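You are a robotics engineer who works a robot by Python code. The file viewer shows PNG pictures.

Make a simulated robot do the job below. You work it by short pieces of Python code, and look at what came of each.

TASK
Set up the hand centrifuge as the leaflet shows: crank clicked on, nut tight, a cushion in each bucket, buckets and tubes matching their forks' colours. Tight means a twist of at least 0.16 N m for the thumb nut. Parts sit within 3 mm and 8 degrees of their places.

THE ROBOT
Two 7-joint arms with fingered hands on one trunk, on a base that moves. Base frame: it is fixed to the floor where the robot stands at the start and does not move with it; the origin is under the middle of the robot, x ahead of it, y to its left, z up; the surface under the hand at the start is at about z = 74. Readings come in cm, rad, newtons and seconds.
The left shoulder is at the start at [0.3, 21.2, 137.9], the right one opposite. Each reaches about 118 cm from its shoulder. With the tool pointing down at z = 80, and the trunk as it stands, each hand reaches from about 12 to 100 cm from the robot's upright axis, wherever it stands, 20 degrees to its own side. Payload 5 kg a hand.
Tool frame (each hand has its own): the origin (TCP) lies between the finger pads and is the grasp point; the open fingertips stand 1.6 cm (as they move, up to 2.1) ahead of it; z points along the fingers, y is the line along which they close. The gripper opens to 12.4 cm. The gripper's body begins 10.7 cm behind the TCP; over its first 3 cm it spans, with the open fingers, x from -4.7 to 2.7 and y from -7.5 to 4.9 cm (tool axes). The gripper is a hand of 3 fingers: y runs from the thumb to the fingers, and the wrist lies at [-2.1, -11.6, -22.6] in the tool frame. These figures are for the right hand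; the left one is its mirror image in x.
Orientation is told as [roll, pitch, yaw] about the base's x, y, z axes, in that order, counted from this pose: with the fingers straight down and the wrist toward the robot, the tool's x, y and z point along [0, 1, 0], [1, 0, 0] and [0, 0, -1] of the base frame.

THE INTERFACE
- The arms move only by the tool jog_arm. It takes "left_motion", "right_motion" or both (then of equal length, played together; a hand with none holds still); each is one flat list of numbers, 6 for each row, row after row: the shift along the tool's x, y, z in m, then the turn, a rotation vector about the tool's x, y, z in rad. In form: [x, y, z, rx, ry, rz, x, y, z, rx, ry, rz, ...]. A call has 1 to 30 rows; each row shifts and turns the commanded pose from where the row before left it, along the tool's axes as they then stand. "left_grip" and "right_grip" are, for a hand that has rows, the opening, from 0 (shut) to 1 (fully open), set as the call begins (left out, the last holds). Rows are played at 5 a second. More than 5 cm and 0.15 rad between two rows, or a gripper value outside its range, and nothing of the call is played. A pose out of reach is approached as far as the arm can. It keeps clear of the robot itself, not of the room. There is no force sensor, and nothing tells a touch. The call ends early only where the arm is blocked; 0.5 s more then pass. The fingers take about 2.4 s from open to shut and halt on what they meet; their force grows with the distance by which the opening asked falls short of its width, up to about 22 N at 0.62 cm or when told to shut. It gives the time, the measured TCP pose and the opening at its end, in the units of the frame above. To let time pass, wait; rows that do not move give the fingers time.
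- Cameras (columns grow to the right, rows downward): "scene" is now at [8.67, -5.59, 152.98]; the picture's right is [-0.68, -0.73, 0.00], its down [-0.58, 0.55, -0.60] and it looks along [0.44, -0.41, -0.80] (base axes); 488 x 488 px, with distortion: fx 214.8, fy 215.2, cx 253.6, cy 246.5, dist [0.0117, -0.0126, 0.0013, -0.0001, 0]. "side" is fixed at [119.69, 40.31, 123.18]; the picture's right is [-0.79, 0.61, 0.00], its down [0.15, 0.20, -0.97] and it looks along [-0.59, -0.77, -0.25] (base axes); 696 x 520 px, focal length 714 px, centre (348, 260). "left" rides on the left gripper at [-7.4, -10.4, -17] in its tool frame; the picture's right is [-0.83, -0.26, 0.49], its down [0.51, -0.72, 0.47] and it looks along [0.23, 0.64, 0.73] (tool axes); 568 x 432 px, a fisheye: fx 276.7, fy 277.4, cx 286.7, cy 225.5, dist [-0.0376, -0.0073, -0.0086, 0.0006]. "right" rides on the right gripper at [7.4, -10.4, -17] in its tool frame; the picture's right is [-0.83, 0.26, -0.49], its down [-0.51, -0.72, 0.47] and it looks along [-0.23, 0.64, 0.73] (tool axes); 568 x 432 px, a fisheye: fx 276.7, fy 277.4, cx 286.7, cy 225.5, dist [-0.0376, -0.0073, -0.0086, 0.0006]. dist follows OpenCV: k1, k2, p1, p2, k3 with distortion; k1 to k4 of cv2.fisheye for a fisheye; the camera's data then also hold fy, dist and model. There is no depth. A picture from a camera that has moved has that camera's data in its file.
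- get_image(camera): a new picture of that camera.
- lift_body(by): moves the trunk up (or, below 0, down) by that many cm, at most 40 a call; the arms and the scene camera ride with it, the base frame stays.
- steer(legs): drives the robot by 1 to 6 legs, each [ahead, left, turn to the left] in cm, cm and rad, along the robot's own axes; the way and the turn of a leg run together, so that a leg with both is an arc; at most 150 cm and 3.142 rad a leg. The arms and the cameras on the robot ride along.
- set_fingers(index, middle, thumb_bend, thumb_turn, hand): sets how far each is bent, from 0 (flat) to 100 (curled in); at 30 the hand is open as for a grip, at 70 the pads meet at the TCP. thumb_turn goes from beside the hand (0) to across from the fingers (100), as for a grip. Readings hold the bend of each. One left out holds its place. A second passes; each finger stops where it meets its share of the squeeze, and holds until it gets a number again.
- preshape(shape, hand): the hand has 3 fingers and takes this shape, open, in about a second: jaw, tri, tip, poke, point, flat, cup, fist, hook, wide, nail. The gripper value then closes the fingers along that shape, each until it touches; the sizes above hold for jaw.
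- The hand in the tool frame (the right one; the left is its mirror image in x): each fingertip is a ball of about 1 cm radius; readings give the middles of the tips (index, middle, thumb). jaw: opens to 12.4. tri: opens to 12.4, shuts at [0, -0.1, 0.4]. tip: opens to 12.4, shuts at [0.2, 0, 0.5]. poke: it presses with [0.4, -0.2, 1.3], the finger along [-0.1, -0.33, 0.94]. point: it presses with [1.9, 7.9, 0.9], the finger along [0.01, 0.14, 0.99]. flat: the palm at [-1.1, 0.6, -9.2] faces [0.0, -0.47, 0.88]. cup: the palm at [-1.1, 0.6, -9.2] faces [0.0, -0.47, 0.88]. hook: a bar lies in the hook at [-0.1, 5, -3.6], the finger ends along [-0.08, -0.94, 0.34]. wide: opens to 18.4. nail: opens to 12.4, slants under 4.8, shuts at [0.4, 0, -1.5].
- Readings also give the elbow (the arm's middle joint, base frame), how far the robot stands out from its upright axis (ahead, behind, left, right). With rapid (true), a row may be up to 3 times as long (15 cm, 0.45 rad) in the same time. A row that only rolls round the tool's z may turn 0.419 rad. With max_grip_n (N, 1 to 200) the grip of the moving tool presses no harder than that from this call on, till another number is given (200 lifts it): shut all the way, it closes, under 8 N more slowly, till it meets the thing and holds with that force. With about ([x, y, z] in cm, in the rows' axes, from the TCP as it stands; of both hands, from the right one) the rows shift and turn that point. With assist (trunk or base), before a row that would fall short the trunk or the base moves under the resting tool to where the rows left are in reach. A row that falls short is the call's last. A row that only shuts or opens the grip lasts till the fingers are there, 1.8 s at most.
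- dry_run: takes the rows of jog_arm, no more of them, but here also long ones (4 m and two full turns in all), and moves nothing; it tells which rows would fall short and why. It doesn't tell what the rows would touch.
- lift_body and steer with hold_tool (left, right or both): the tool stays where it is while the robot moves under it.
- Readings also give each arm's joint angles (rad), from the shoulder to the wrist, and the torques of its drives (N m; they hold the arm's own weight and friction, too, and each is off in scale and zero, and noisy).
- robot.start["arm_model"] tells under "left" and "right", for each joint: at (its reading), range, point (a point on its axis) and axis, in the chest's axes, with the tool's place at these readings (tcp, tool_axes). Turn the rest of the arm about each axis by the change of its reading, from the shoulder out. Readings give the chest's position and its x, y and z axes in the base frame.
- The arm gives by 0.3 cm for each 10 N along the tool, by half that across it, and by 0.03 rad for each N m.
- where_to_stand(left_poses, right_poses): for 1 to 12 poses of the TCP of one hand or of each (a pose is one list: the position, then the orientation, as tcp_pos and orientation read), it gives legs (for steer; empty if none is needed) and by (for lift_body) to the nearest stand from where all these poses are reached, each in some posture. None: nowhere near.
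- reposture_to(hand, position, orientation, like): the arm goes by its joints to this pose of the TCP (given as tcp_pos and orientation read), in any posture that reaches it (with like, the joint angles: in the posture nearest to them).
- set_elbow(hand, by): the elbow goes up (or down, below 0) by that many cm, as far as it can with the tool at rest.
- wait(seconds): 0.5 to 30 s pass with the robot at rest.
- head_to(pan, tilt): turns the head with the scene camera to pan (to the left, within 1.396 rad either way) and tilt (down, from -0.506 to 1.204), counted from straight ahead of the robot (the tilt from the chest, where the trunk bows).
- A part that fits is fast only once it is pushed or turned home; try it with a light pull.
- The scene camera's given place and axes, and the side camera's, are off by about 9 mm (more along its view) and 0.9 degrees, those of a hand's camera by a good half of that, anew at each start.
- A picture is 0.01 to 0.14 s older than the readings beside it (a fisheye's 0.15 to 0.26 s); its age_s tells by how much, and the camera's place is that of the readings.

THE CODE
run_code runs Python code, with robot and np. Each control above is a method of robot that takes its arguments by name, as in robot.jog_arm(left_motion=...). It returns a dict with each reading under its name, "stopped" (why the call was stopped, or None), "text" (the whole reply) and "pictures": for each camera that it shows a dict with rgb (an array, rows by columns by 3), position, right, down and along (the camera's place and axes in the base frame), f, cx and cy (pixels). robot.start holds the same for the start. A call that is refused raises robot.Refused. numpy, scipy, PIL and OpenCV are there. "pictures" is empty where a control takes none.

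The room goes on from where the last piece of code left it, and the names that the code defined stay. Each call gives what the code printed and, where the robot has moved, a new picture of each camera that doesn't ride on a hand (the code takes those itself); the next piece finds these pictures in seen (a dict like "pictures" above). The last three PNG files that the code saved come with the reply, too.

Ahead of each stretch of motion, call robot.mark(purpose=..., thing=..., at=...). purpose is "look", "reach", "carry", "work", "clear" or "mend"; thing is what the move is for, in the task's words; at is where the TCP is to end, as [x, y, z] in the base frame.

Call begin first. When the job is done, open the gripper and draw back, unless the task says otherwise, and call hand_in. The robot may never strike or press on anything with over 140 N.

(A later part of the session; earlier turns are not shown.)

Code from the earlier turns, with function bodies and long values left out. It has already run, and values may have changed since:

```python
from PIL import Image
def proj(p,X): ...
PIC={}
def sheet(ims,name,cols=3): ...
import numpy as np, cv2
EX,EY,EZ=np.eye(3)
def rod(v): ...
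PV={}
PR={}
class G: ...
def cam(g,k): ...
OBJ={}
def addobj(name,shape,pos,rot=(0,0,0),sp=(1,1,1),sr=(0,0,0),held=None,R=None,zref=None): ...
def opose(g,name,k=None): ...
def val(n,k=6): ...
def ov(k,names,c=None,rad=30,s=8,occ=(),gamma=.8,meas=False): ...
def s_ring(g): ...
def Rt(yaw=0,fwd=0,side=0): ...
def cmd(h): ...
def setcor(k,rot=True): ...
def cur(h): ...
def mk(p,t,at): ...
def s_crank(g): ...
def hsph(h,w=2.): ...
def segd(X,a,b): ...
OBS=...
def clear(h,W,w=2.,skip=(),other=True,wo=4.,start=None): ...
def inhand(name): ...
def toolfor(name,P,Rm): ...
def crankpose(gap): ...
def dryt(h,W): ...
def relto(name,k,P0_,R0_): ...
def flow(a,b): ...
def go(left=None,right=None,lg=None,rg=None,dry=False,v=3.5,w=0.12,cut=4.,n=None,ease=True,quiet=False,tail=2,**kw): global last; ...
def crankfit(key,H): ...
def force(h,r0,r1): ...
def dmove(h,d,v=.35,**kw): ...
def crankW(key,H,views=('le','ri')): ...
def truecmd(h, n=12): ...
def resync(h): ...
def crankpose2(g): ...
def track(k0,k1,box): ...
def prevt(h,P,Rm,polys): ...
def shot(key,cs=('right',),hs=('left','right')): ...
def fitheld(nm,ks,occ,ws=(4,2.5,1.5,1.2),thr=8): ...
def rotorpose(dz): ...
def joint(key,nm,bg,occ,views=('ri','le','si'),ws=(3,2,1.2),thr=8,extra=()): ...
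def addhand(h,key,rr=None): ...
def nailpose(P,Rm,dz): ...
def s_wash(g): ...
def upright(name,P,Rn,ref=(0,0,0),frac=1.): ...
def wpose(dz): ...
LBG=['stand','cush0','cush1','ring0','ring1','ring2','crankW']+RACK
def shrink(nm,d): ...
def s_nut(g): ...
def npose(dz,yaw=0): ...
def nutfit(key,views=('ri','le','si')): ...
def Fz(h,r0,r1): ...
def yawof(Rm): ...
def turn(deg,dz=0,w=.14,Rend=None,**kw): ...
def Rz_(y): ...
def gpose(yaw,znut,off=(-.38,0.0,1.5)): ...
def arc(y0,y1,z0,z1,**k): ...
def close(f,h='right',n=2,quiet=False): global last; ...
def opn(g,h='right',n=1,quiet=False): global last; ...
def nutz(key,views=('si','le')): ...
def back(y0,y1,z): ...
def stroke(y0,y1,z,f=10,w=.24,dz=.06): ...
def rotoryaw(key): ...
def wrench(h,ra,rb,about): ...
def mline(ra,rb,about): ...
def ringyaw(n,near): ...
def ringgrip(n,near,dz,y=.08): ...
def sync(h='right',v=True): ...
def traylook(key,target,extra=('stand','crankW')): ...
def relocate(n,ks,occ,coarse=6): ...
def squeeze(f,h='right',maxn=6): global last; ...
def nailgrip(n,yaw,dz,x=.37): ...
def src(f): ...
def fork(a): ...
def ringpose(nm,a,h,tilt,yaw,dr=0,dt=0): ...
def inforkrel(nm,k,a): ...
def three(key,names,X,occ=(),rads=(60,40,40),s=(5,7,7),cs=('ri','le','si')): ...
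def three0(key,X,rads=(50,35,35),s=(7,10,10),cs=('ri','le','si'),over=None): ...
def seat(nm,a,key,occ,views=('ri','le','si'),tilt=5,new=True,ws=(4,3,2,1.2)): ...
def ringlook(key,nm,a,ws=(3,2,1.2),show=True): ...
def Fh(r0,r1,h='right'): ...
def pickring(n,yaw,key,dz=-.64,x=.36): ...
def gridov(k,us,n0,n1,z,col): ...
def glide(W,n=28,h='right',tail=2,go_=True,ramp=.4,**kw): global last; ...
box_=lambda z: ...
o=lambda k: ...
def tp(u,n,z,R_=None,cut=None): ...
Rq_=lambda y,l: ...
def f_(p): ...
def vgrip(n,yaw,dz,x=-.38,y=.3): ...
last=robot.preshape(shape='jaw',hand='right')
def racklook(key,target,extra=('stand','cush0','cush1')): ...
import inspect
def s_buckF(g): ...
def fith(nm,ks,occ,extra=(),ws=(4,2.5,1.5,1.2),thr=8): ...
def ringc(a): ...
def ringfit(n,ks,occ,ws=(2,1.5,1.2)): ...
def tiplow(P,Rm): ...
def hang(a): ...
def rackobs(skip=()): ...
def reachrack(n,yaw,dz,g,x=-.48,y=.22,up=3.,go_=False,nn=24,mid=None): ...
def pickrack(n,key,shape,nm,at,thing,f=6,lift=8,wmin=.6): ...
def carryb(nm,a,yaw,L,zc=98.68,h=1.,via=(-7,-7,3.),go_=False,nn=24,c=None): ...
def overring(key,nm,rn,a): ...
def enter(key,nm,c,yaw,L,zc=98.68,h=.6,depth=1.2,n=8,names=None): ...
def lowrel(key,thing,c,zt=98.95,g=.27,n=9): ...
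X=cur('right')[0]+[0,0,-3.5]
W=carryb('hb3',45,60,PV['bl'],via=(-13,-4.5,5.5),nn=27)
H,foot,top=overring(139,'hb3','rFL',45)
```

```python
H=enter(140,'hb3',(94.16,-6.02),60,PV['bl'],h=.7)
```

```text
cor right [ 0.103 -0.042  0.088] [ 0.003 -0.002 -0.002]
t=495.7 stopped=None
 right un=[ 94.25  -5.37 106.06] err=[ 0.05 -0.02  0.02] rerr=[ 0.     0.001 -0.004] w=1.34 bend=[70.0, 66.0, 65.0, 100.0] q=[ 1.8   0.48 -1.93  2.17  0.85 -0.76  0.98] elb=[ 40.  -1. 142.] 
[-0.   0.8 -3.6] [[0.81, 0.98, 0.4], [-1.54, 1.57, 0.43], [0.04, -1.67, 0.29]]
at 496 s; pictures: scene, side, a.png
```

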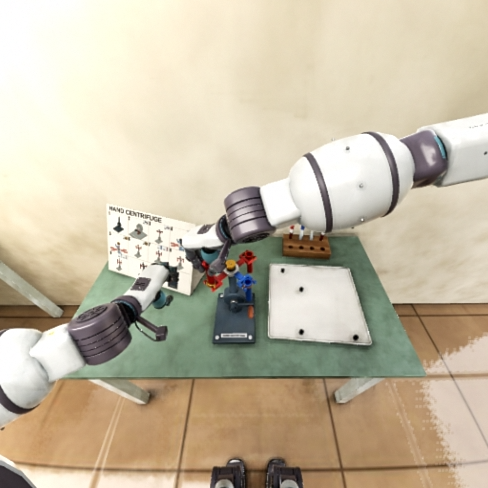

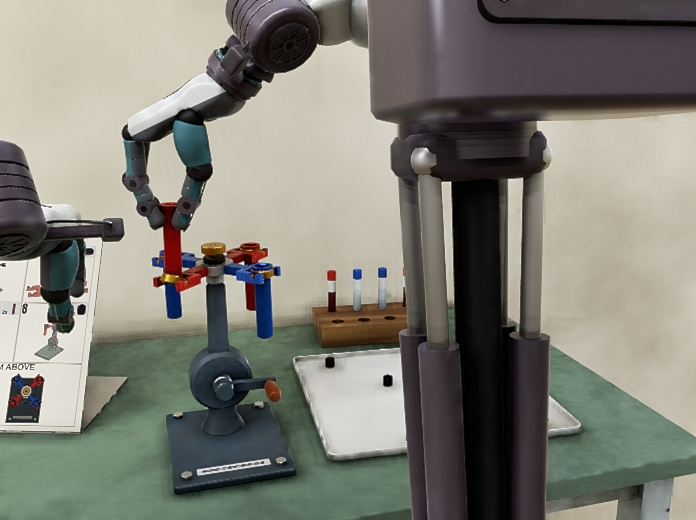

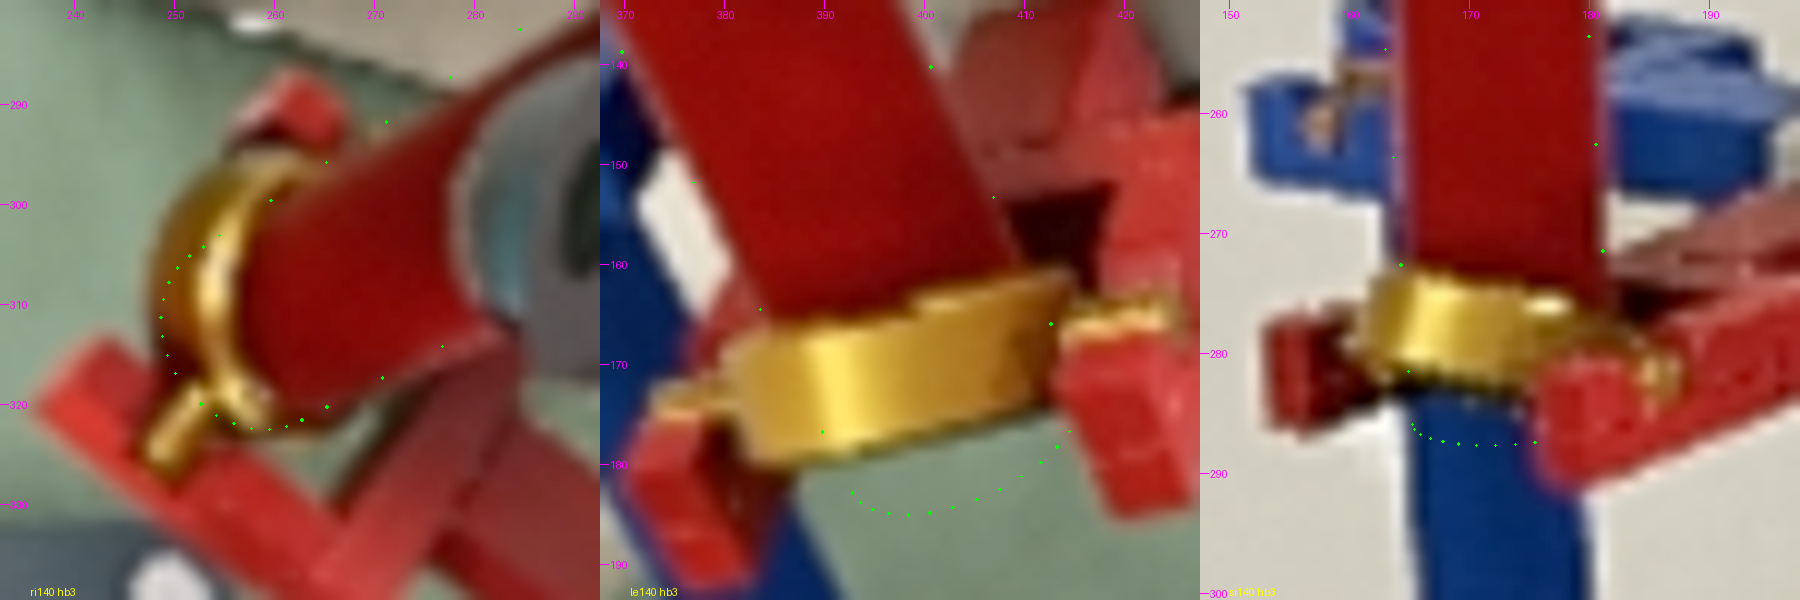

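```python
mk('mend','red bucket',[94.3,-5.4,107.7]);r1=last
P,Rg=cur('right')
glide([(P+[.05,.05,1.6],Rg)],n=6,tail=3)
print(Fh(r1,last).round(1),last['right_gripper_width'],last['right_fingertips'])
shot(141,('right','left','side'));H=addhand('right',141)
X=ringc(45)+[0,0,.5]
sheet(three0(141,X,rads=(30,30,25),s=(10,10,12))+three(141,['hb3','rFL'],X,occ=[H,'nutW','rotorW'],rads=(30,30,25),s=(10,10,12)),'a.png',3)
```

```text
t=497.6 stopped=None
 right un=[ 94.28  -5.28 107.53] err=[ 0.03  0.01 -0.11] rerr=[ 0.     0.001 -0.004] w=1.38 bend=[70.0, 66.0, 65.0, 100.0] q=[ 1.83  0.49 -1.92  2.18  0.88 -0.77  0.96] elb=[ 40.  -1. 143.] 
[ 0.9 -0.5  2.4] 1.38 [[0.81, 0.98, 0.4], [-1.54, 1.57, 0.43], [-0.05, -1.68, 0.22]]
at 498 s; pictures: scene, side, a.png
```

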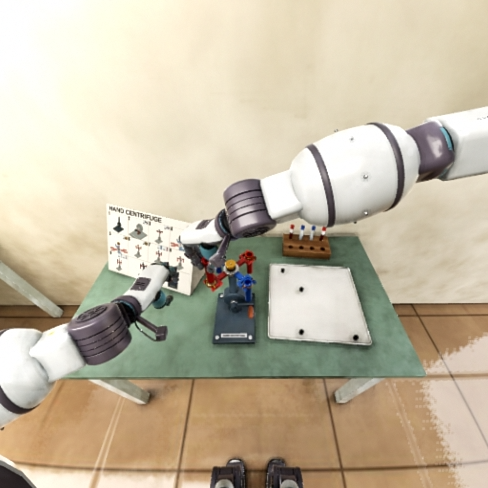

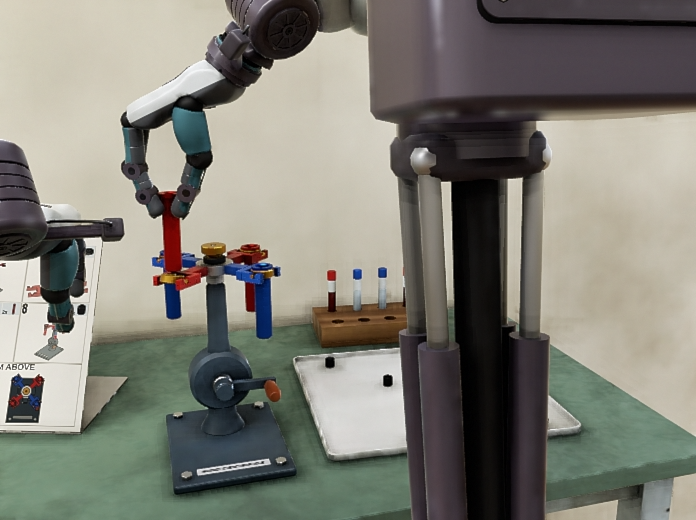

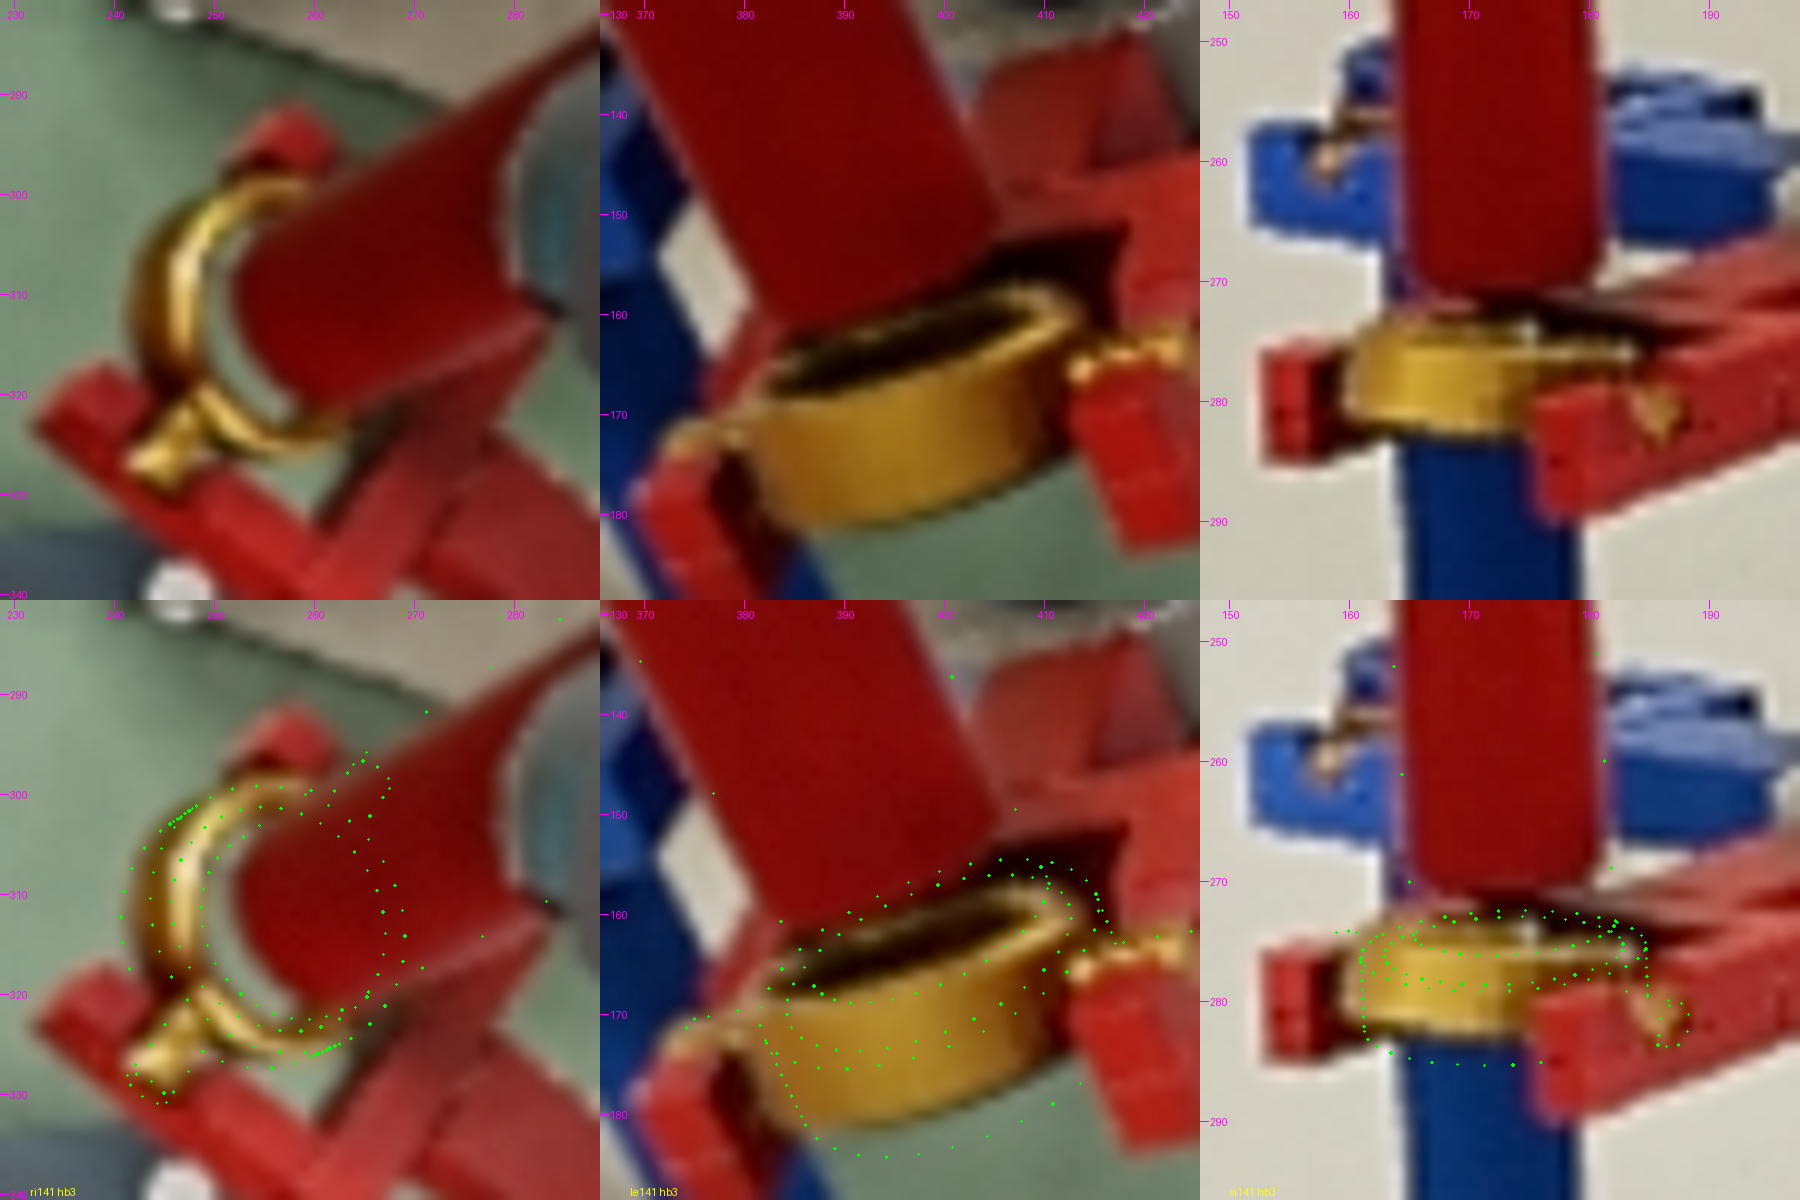

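```python
last=robot.wait(seconds=1.5)
PV['hb3.2']-=.5;PR['hb3.2']=(PV['hb3.2'],.3)
C,e,t=fork(45)
def setrot(n,Rw):
    o=OBJ[n];print({k:(v if not callable(v) else 'f') for k,v in o.items()})
setrot('rFL',None);print(val('rFL'),e,t)
shot(142,('right','left','side'));H=addhand('right',142)
sheet(three0(142,X,rads=(30,30,25),s=(10,10,12)),'a.png',3)
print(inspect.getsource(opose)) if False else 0
```

```text
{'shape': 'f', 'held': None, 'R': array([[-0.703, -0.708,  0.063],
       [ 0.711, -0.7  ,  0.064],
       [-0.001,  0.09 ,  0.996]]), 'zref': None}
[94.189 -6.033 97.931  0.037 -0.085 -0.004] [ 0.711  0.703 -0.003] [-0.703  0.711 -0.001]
at 499 s; pictures: scene, side, a.png
```

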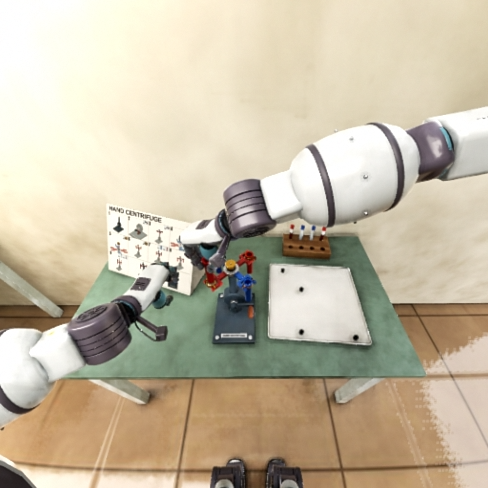

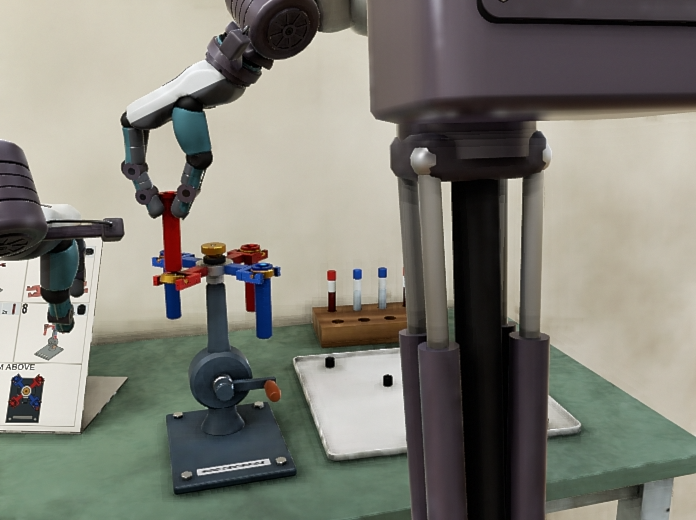

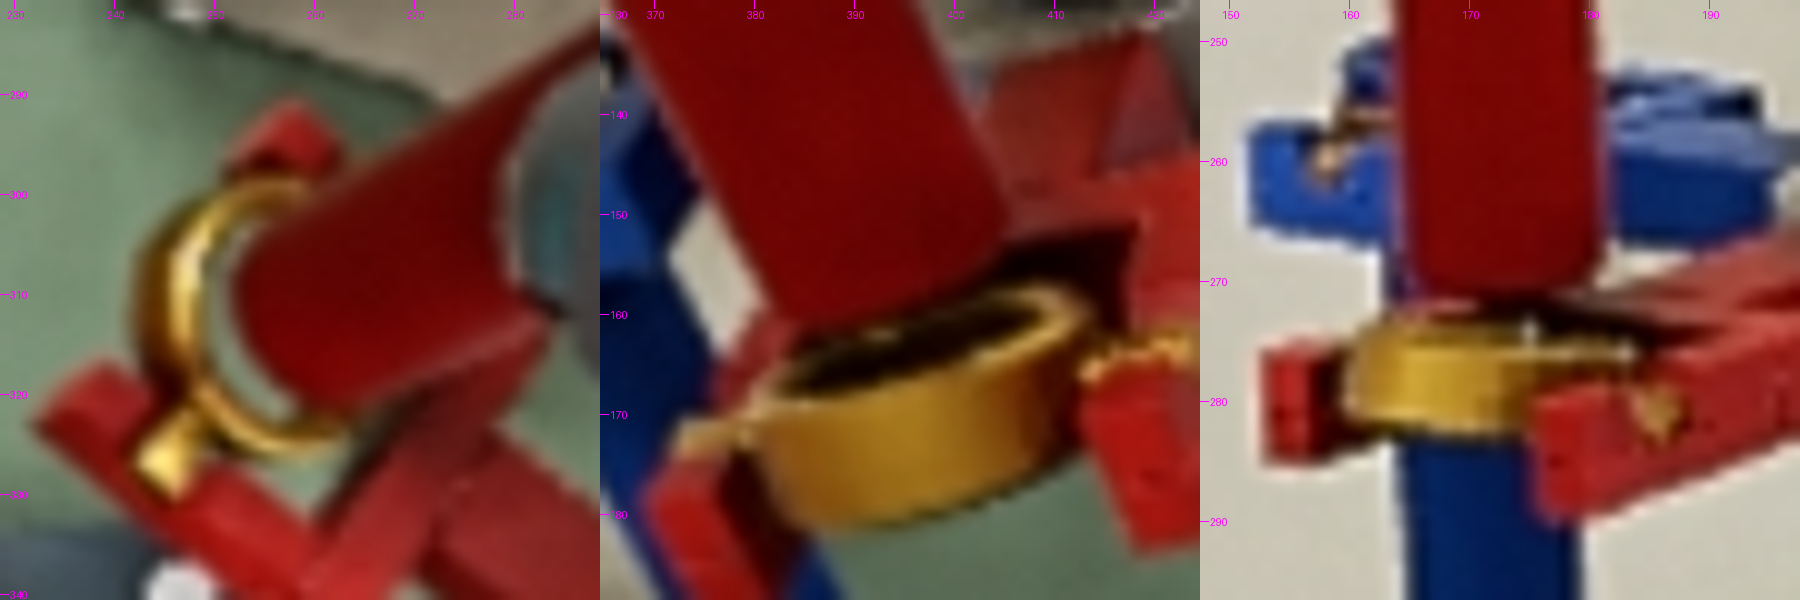

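```python
Rl=np.c_[t,-e,EZ];Rl=np.c_[t,np.cross(EZ,t),EZ]
Rtl=rod(-t*.27)@Rl
print('axis',Rtl[:,2],Rtl[:,2]@e, PV['rpz'],PV['rh'],PV['rri'],PV['rro'],PV['rpr'])
if Rtl[:,2]@e>0: Rtl=rod(t*.27)@Rl
pin=np.array([94.2,-5.97,97.93+PV['rpz']])
addobj('rFL2',s_ring,pin-Rtl[:,2]*PV['rpz'],sp=(.2,.2,.1),sr=(.1,.1,.05),R=Rtl)
joint('142','hb3',{'le':LBG+['rotorW'],'ri':['rotorW']},[H,'nutW'])
ringfit('rFL2',['ri142','le142','si142'],[H,'nutW','hb3','rotorW'],ws=(2.5,2,1.5,1.2))
g=G();p,Rm=opose(g,'hb3','ri142');foot=p-Rm[:,2]*PV['bl'];q,Rq=opose(g,'rFL2');pin=q+Rq[:,2]*PV['rpz']
print('foot',foot.round(2),Rm[:,2].round(3),'pin',pin.round(2),'tilt',np.degrees(Rq[:,2]@e).round(1),'foot-pin e,t',((foot-pin)@e).round(2),((foot-pin)@t).round(2))
sheet(three(142,['hb3','rFL2'],X,occ=[H,'nutW','rotorW'],rads=(30,30,25),s=(10,10,12)),'a.png',3)
```

```text
axis [-0.19  -0.188  0.964] -0.26940442300682776 0.37730485979110573 0.7787734941728016 1.1824872324677247 1.408413651053487 0.22837328554357572
hb3 [-0.627  0.075 -1.303  0.057  0.007  0.   ] T [ 0.069 -0.007  0.026  0.     0.001  0.003] [('ri', 39, 0.38), ('le', 38, 0.24), ('si', 49, 0.44)]
rFL2 [94.4  -5.95 97.99] [-0.22  -0.174  0.96 ] [0.011 0.016 0.011] [('ri142', 79, 0.31), ('le142', 87, 0.34), ('si142', 92, 0.42)]
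foot [94.06 -6.12 99.54] [-0.008  0.028  1.   ] pin [94.32 -6.01 98.35] tilt -16.1 foot-pin e,t -0.26 0.11
at 499 s; pictures: a.png
```

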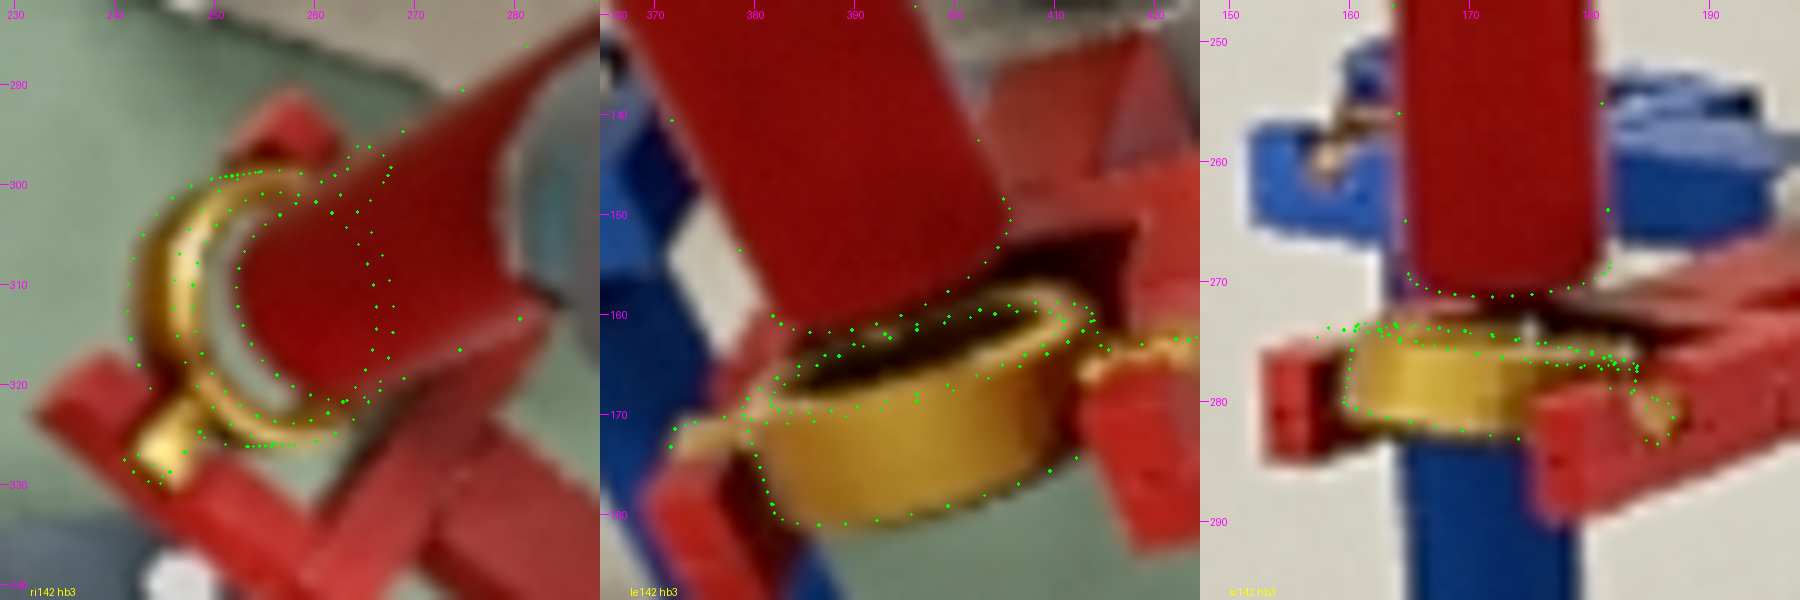

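```python
setcor('ri142');r0=last
c=pin+.08*e
Pa,Ra=upright('hb3',[c[0],c[1],99.4],Rt(60),ref=(0,0,-PV['bl']))
glide([(Pa,Ra,.15),(Pa-[0,0,.7],Ra)],n=6,tail=2)
print(Fh(r0,last).round(1),last['right_fingertips'])
shot(143,('right','left','side'));H=addhand('right',143)
joint('143','hb3',{'le':LBG+['rotorW'],'ri':['rotorW']},[H,'nutW','rFL2'])
ringfit('rFL2',['ri143','le143','si143'],[H,'nutW','hb3','rotorW'],ws=(2.5,2,1.5,1.2))
g=G();p,Rm=opose(g,'hb3','ri143');foot=p-Rm[:,2]*PV['bl'];q,Rq=opose(g,'rFL2');pin=q+Rq[:,2]*PV['rpz']
print('foot',foot.round(2),Rm[:,2].round(3),'pin',pin.round(2),'tilt',np.degrees(Rq[:,2]@e).round(1),'foot-pin e,t',((foot-pin)@e).round(2),((foot-pin)@t).round(2))
sheet(three0(143,X,rads=(30,30,25),s=(10,10,12))+three(143,['hb3','rFL2'],X,occ=[H,'nutW','rotorW'],rads=(30,30,25),s=(10,10,12)),'a.png',3)
```

```text
cor right [ 0.04  -0.054 -0.04 ] [-0.001  0.002 -0.001]
t=500.8 stopped=None
 right un=[ 94.61  -5.49 106.84] err=[-0.02 -0.12  0.02] rerr=[-0.002  0.002 -0.003] w=1.16 bend=[70.0, 65.0, 66.0, 100.0] q=[ 1.84  0.47 -1.94  2.15  0.92 -0.75  0.96] elb=[ 41.  -1. 143.] 
[-0.8  0.2  0.8] [[0.85, 1.13, 0.37], [-1.63, 1.72, 0.45], [-0.01, -1.72, 0.45]]
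hb3 [-0.865  0.156 -1.196  0.073  0.036  0.   ] T [ 0.072  0.034  0.002 -0.001  0.001  0.003] [('ri', 30, 0.52), ('le', 25, 0.17), ('si', 41, 0.38)]
rFL2 [94.35 -6.02 97.95] [-0.063 -0.023  0.998] [0.013 0.017 0.016] [('ri143', 76, 0.56), ('le143', 67, 0.43), ('si143', 70, 0.43)]
foot [94.33 -5.89 98.61] [ 0.001 -0.033  0.999] pin [94.33 -6.03 98.33] tilt -3.6 foot-pin e,t 0.1 0.1
at 501 s; pictures: scene, side, a.png
```

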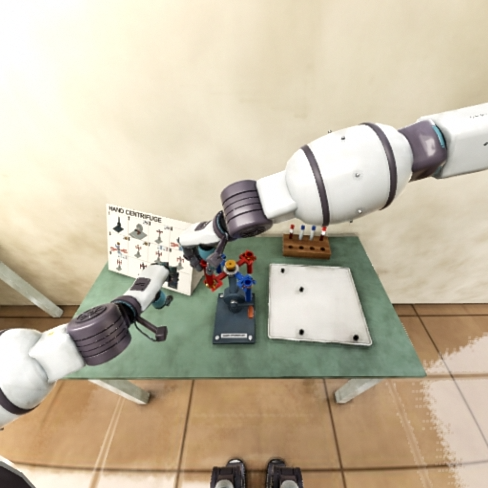

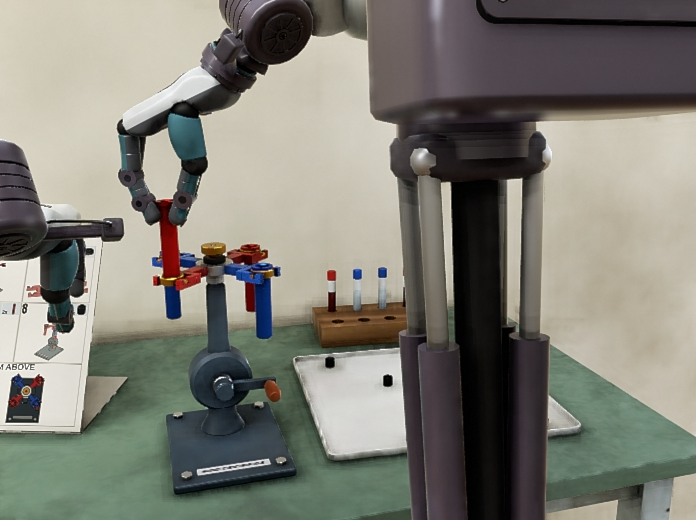

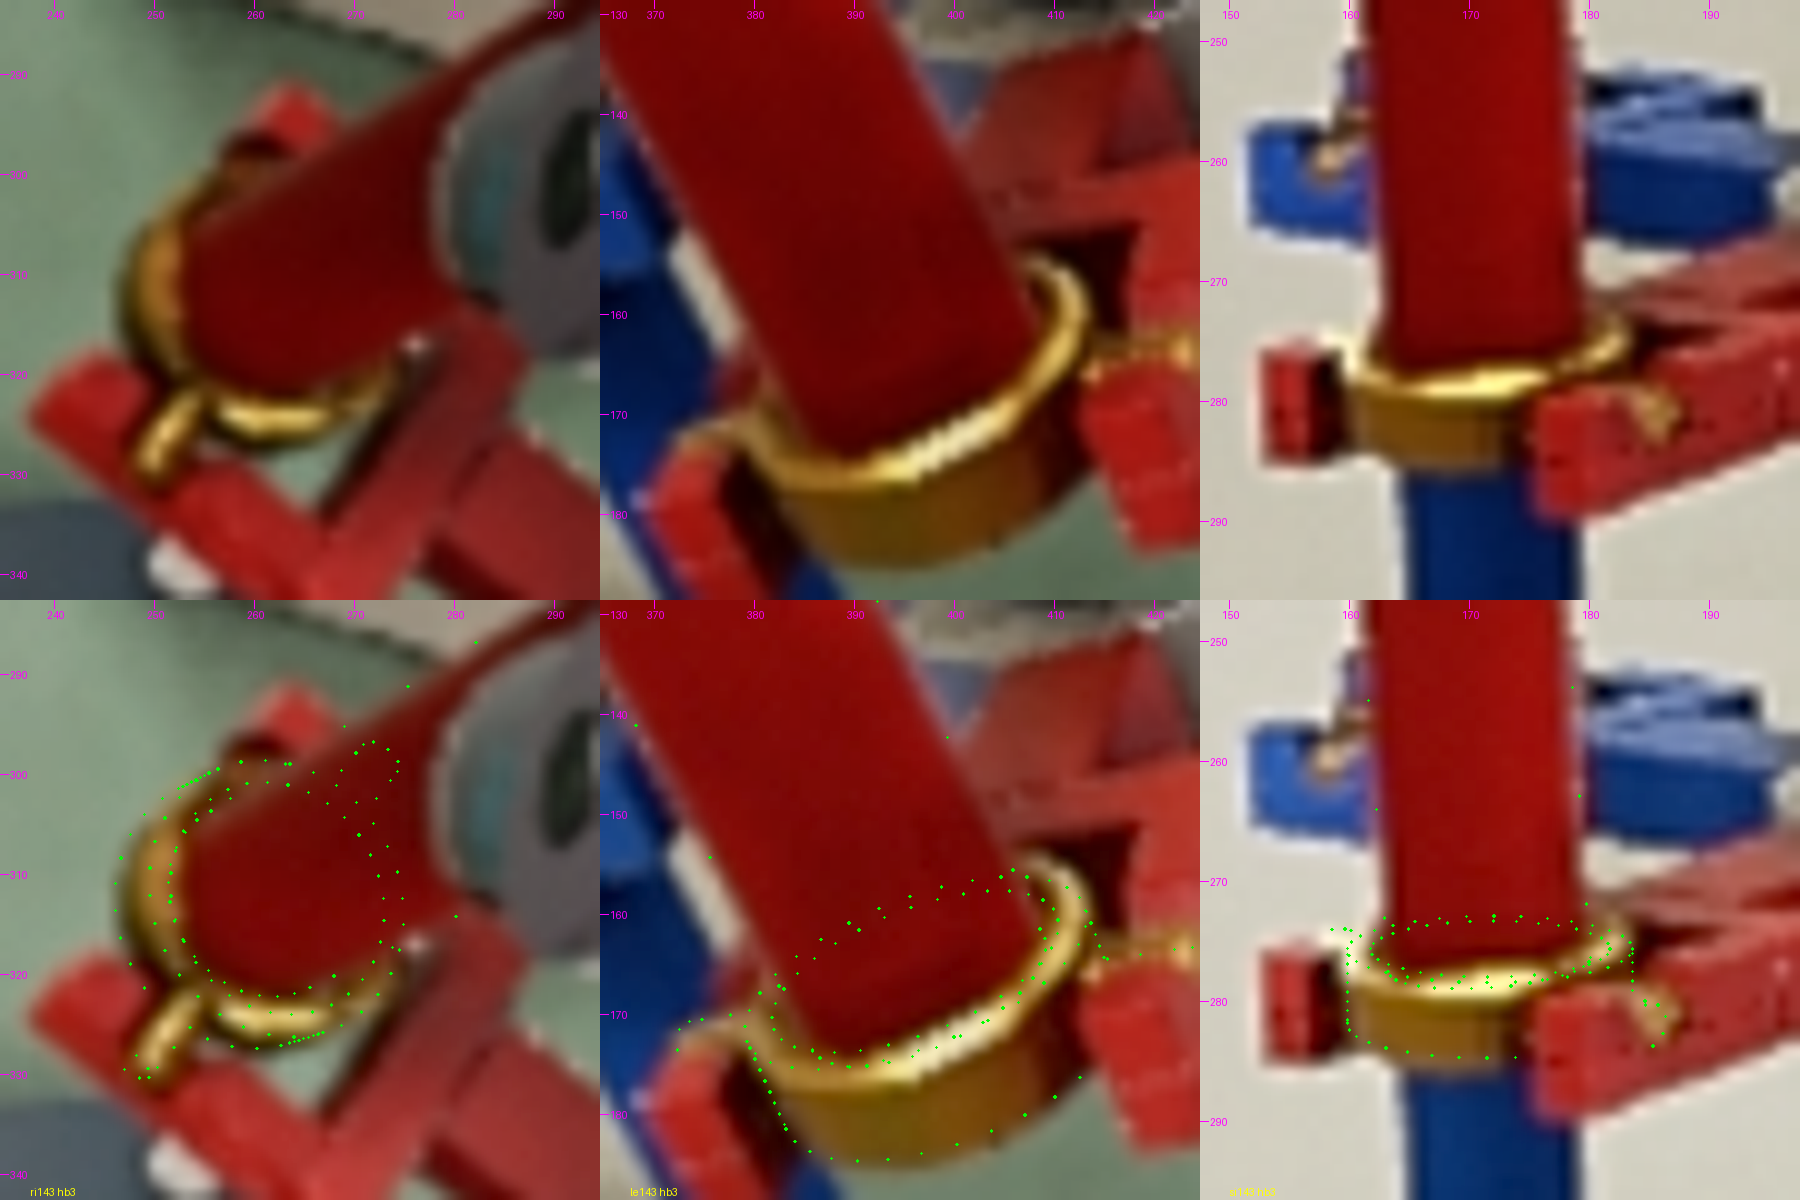

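```python
P,Rg=cur('right');r0=last
d=-.14*e+np.array([.0,-.02,0]);d[2]=0
glide([(P+d,Rg,.05),(P+d-[0,0,.9],Rg)],n=6,tail=2)
print(Fh(r0,last).round(1),last['right_fingertips'])
shot(144,('right','left','side'));H=addhand('right',144)
sheet(three(144,['hb3'],X,occ=[H,'nutW','rotorW'],rads=(30,30,25),s=(10,10,12)),'a.png',3)
```

```text
t=502.5 stopped=None
 right un=[ 94.6   -5.64 105.97] err=[ 0.06 -0.16  0.05] rerr=[-0.003  0.002 -0.004] w=1.16 bend=[70.0, 65.0, 66.0, 100.0] q=[ 1.82  0.47 -1.94  2.15  0.9  -0.74  0.96] elb=[ 41.  -1. 142.] 
[ 0.8 -0.1 -0.6] [[0.85, 1.13, 0.37], [-1.63, 1.72, 0.45], [-0.01, -1.72, 0.45]]
at 503 s; pictures: scene, side, a.png
```

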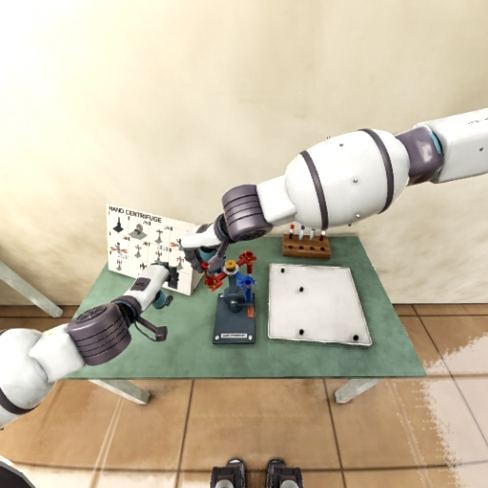

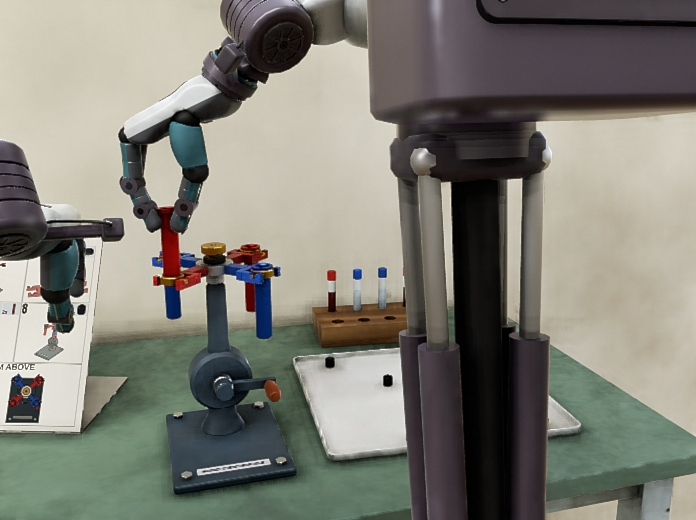

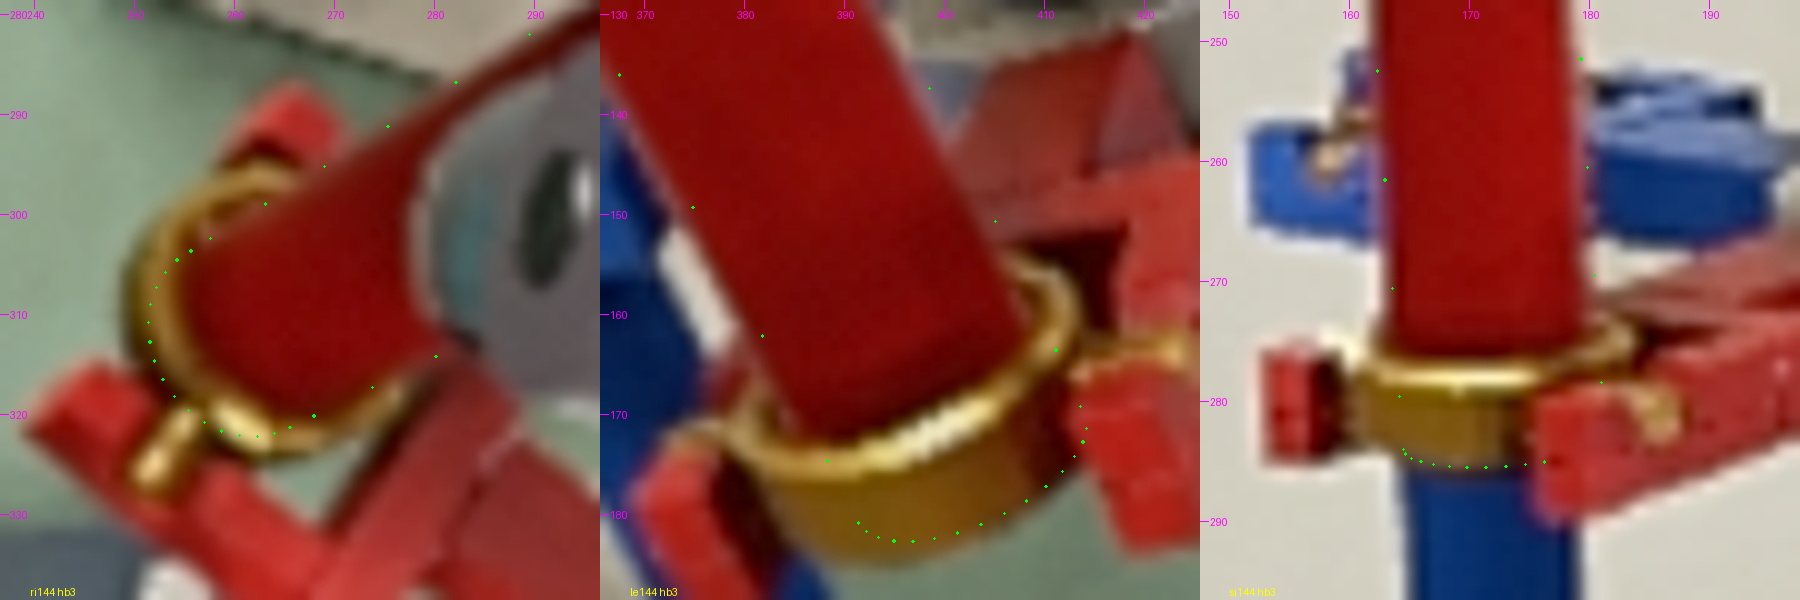

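```python
mk('carry','red bucket',[94.5,-5.5,100.4])
P,Rg=cur('right');dz=tiplow(P,Rg).min()-98.92;r0=last
glide([(P+[-.03,.12,-dz],Rg)],n=9,tail=2);F=Fh(r0,last);print(dz,F.round(1),last['right_gripper_width'])
shot(145,('right','left','side'));c=ringc(45);ims=three0(145,c,rads=(50,40,40),s=(6,8,8))
if F[2]>-1.5 and not last['stopped']:
    mk('clear','red bucket',cur('right')[0]+[0,0,4]);opn(.27,n=1)
    shot(146,('right','left','side'));ims+=three0(146,c,rads=(50,40,40),s=(6,8,8));sync('right')
sheet(ims,'a.png',3)
```

```text
t=504.8 stopped=None
 right un=[ 94.56  -5.5  100.59] err=[ 0.06 -0.13 -0.01] rerr=[-0.003  0.002 -0.004] w=1.16 bend=[70.0, 65.0, 66.0, 100.0] q=[ 1.72  0.46 -1.97  2.11  0.78 -0.74  0.98] elb=[ 41.  -1. 138.] 
5.32129179953013 [-2.8  2.2  3.1] 1.16
t=506.2 stopped=None
 right un=[ 94.55  -5.51 100.61] err=[ 0.04 -0.14  0.01] rerr=[-0.003  0.    -0.004] w=3.12 bend=[59.0, 59.0, 60.0, 100.0] q=[ 1.72  0.46 -1.97  2.11  0.78 -0.74  0.98] elb=[ 41.  -1. 138.] 
[[0.77, 2.68, 0.53], [-1.59, 2.7, 0.5], [-0.07, -2.66, 0.41]]
sync [-0.03  0.01 -0.02] [0.001 0.001 0.   ] 0.12
at 507 s; pictures: scene, side, a.png
```

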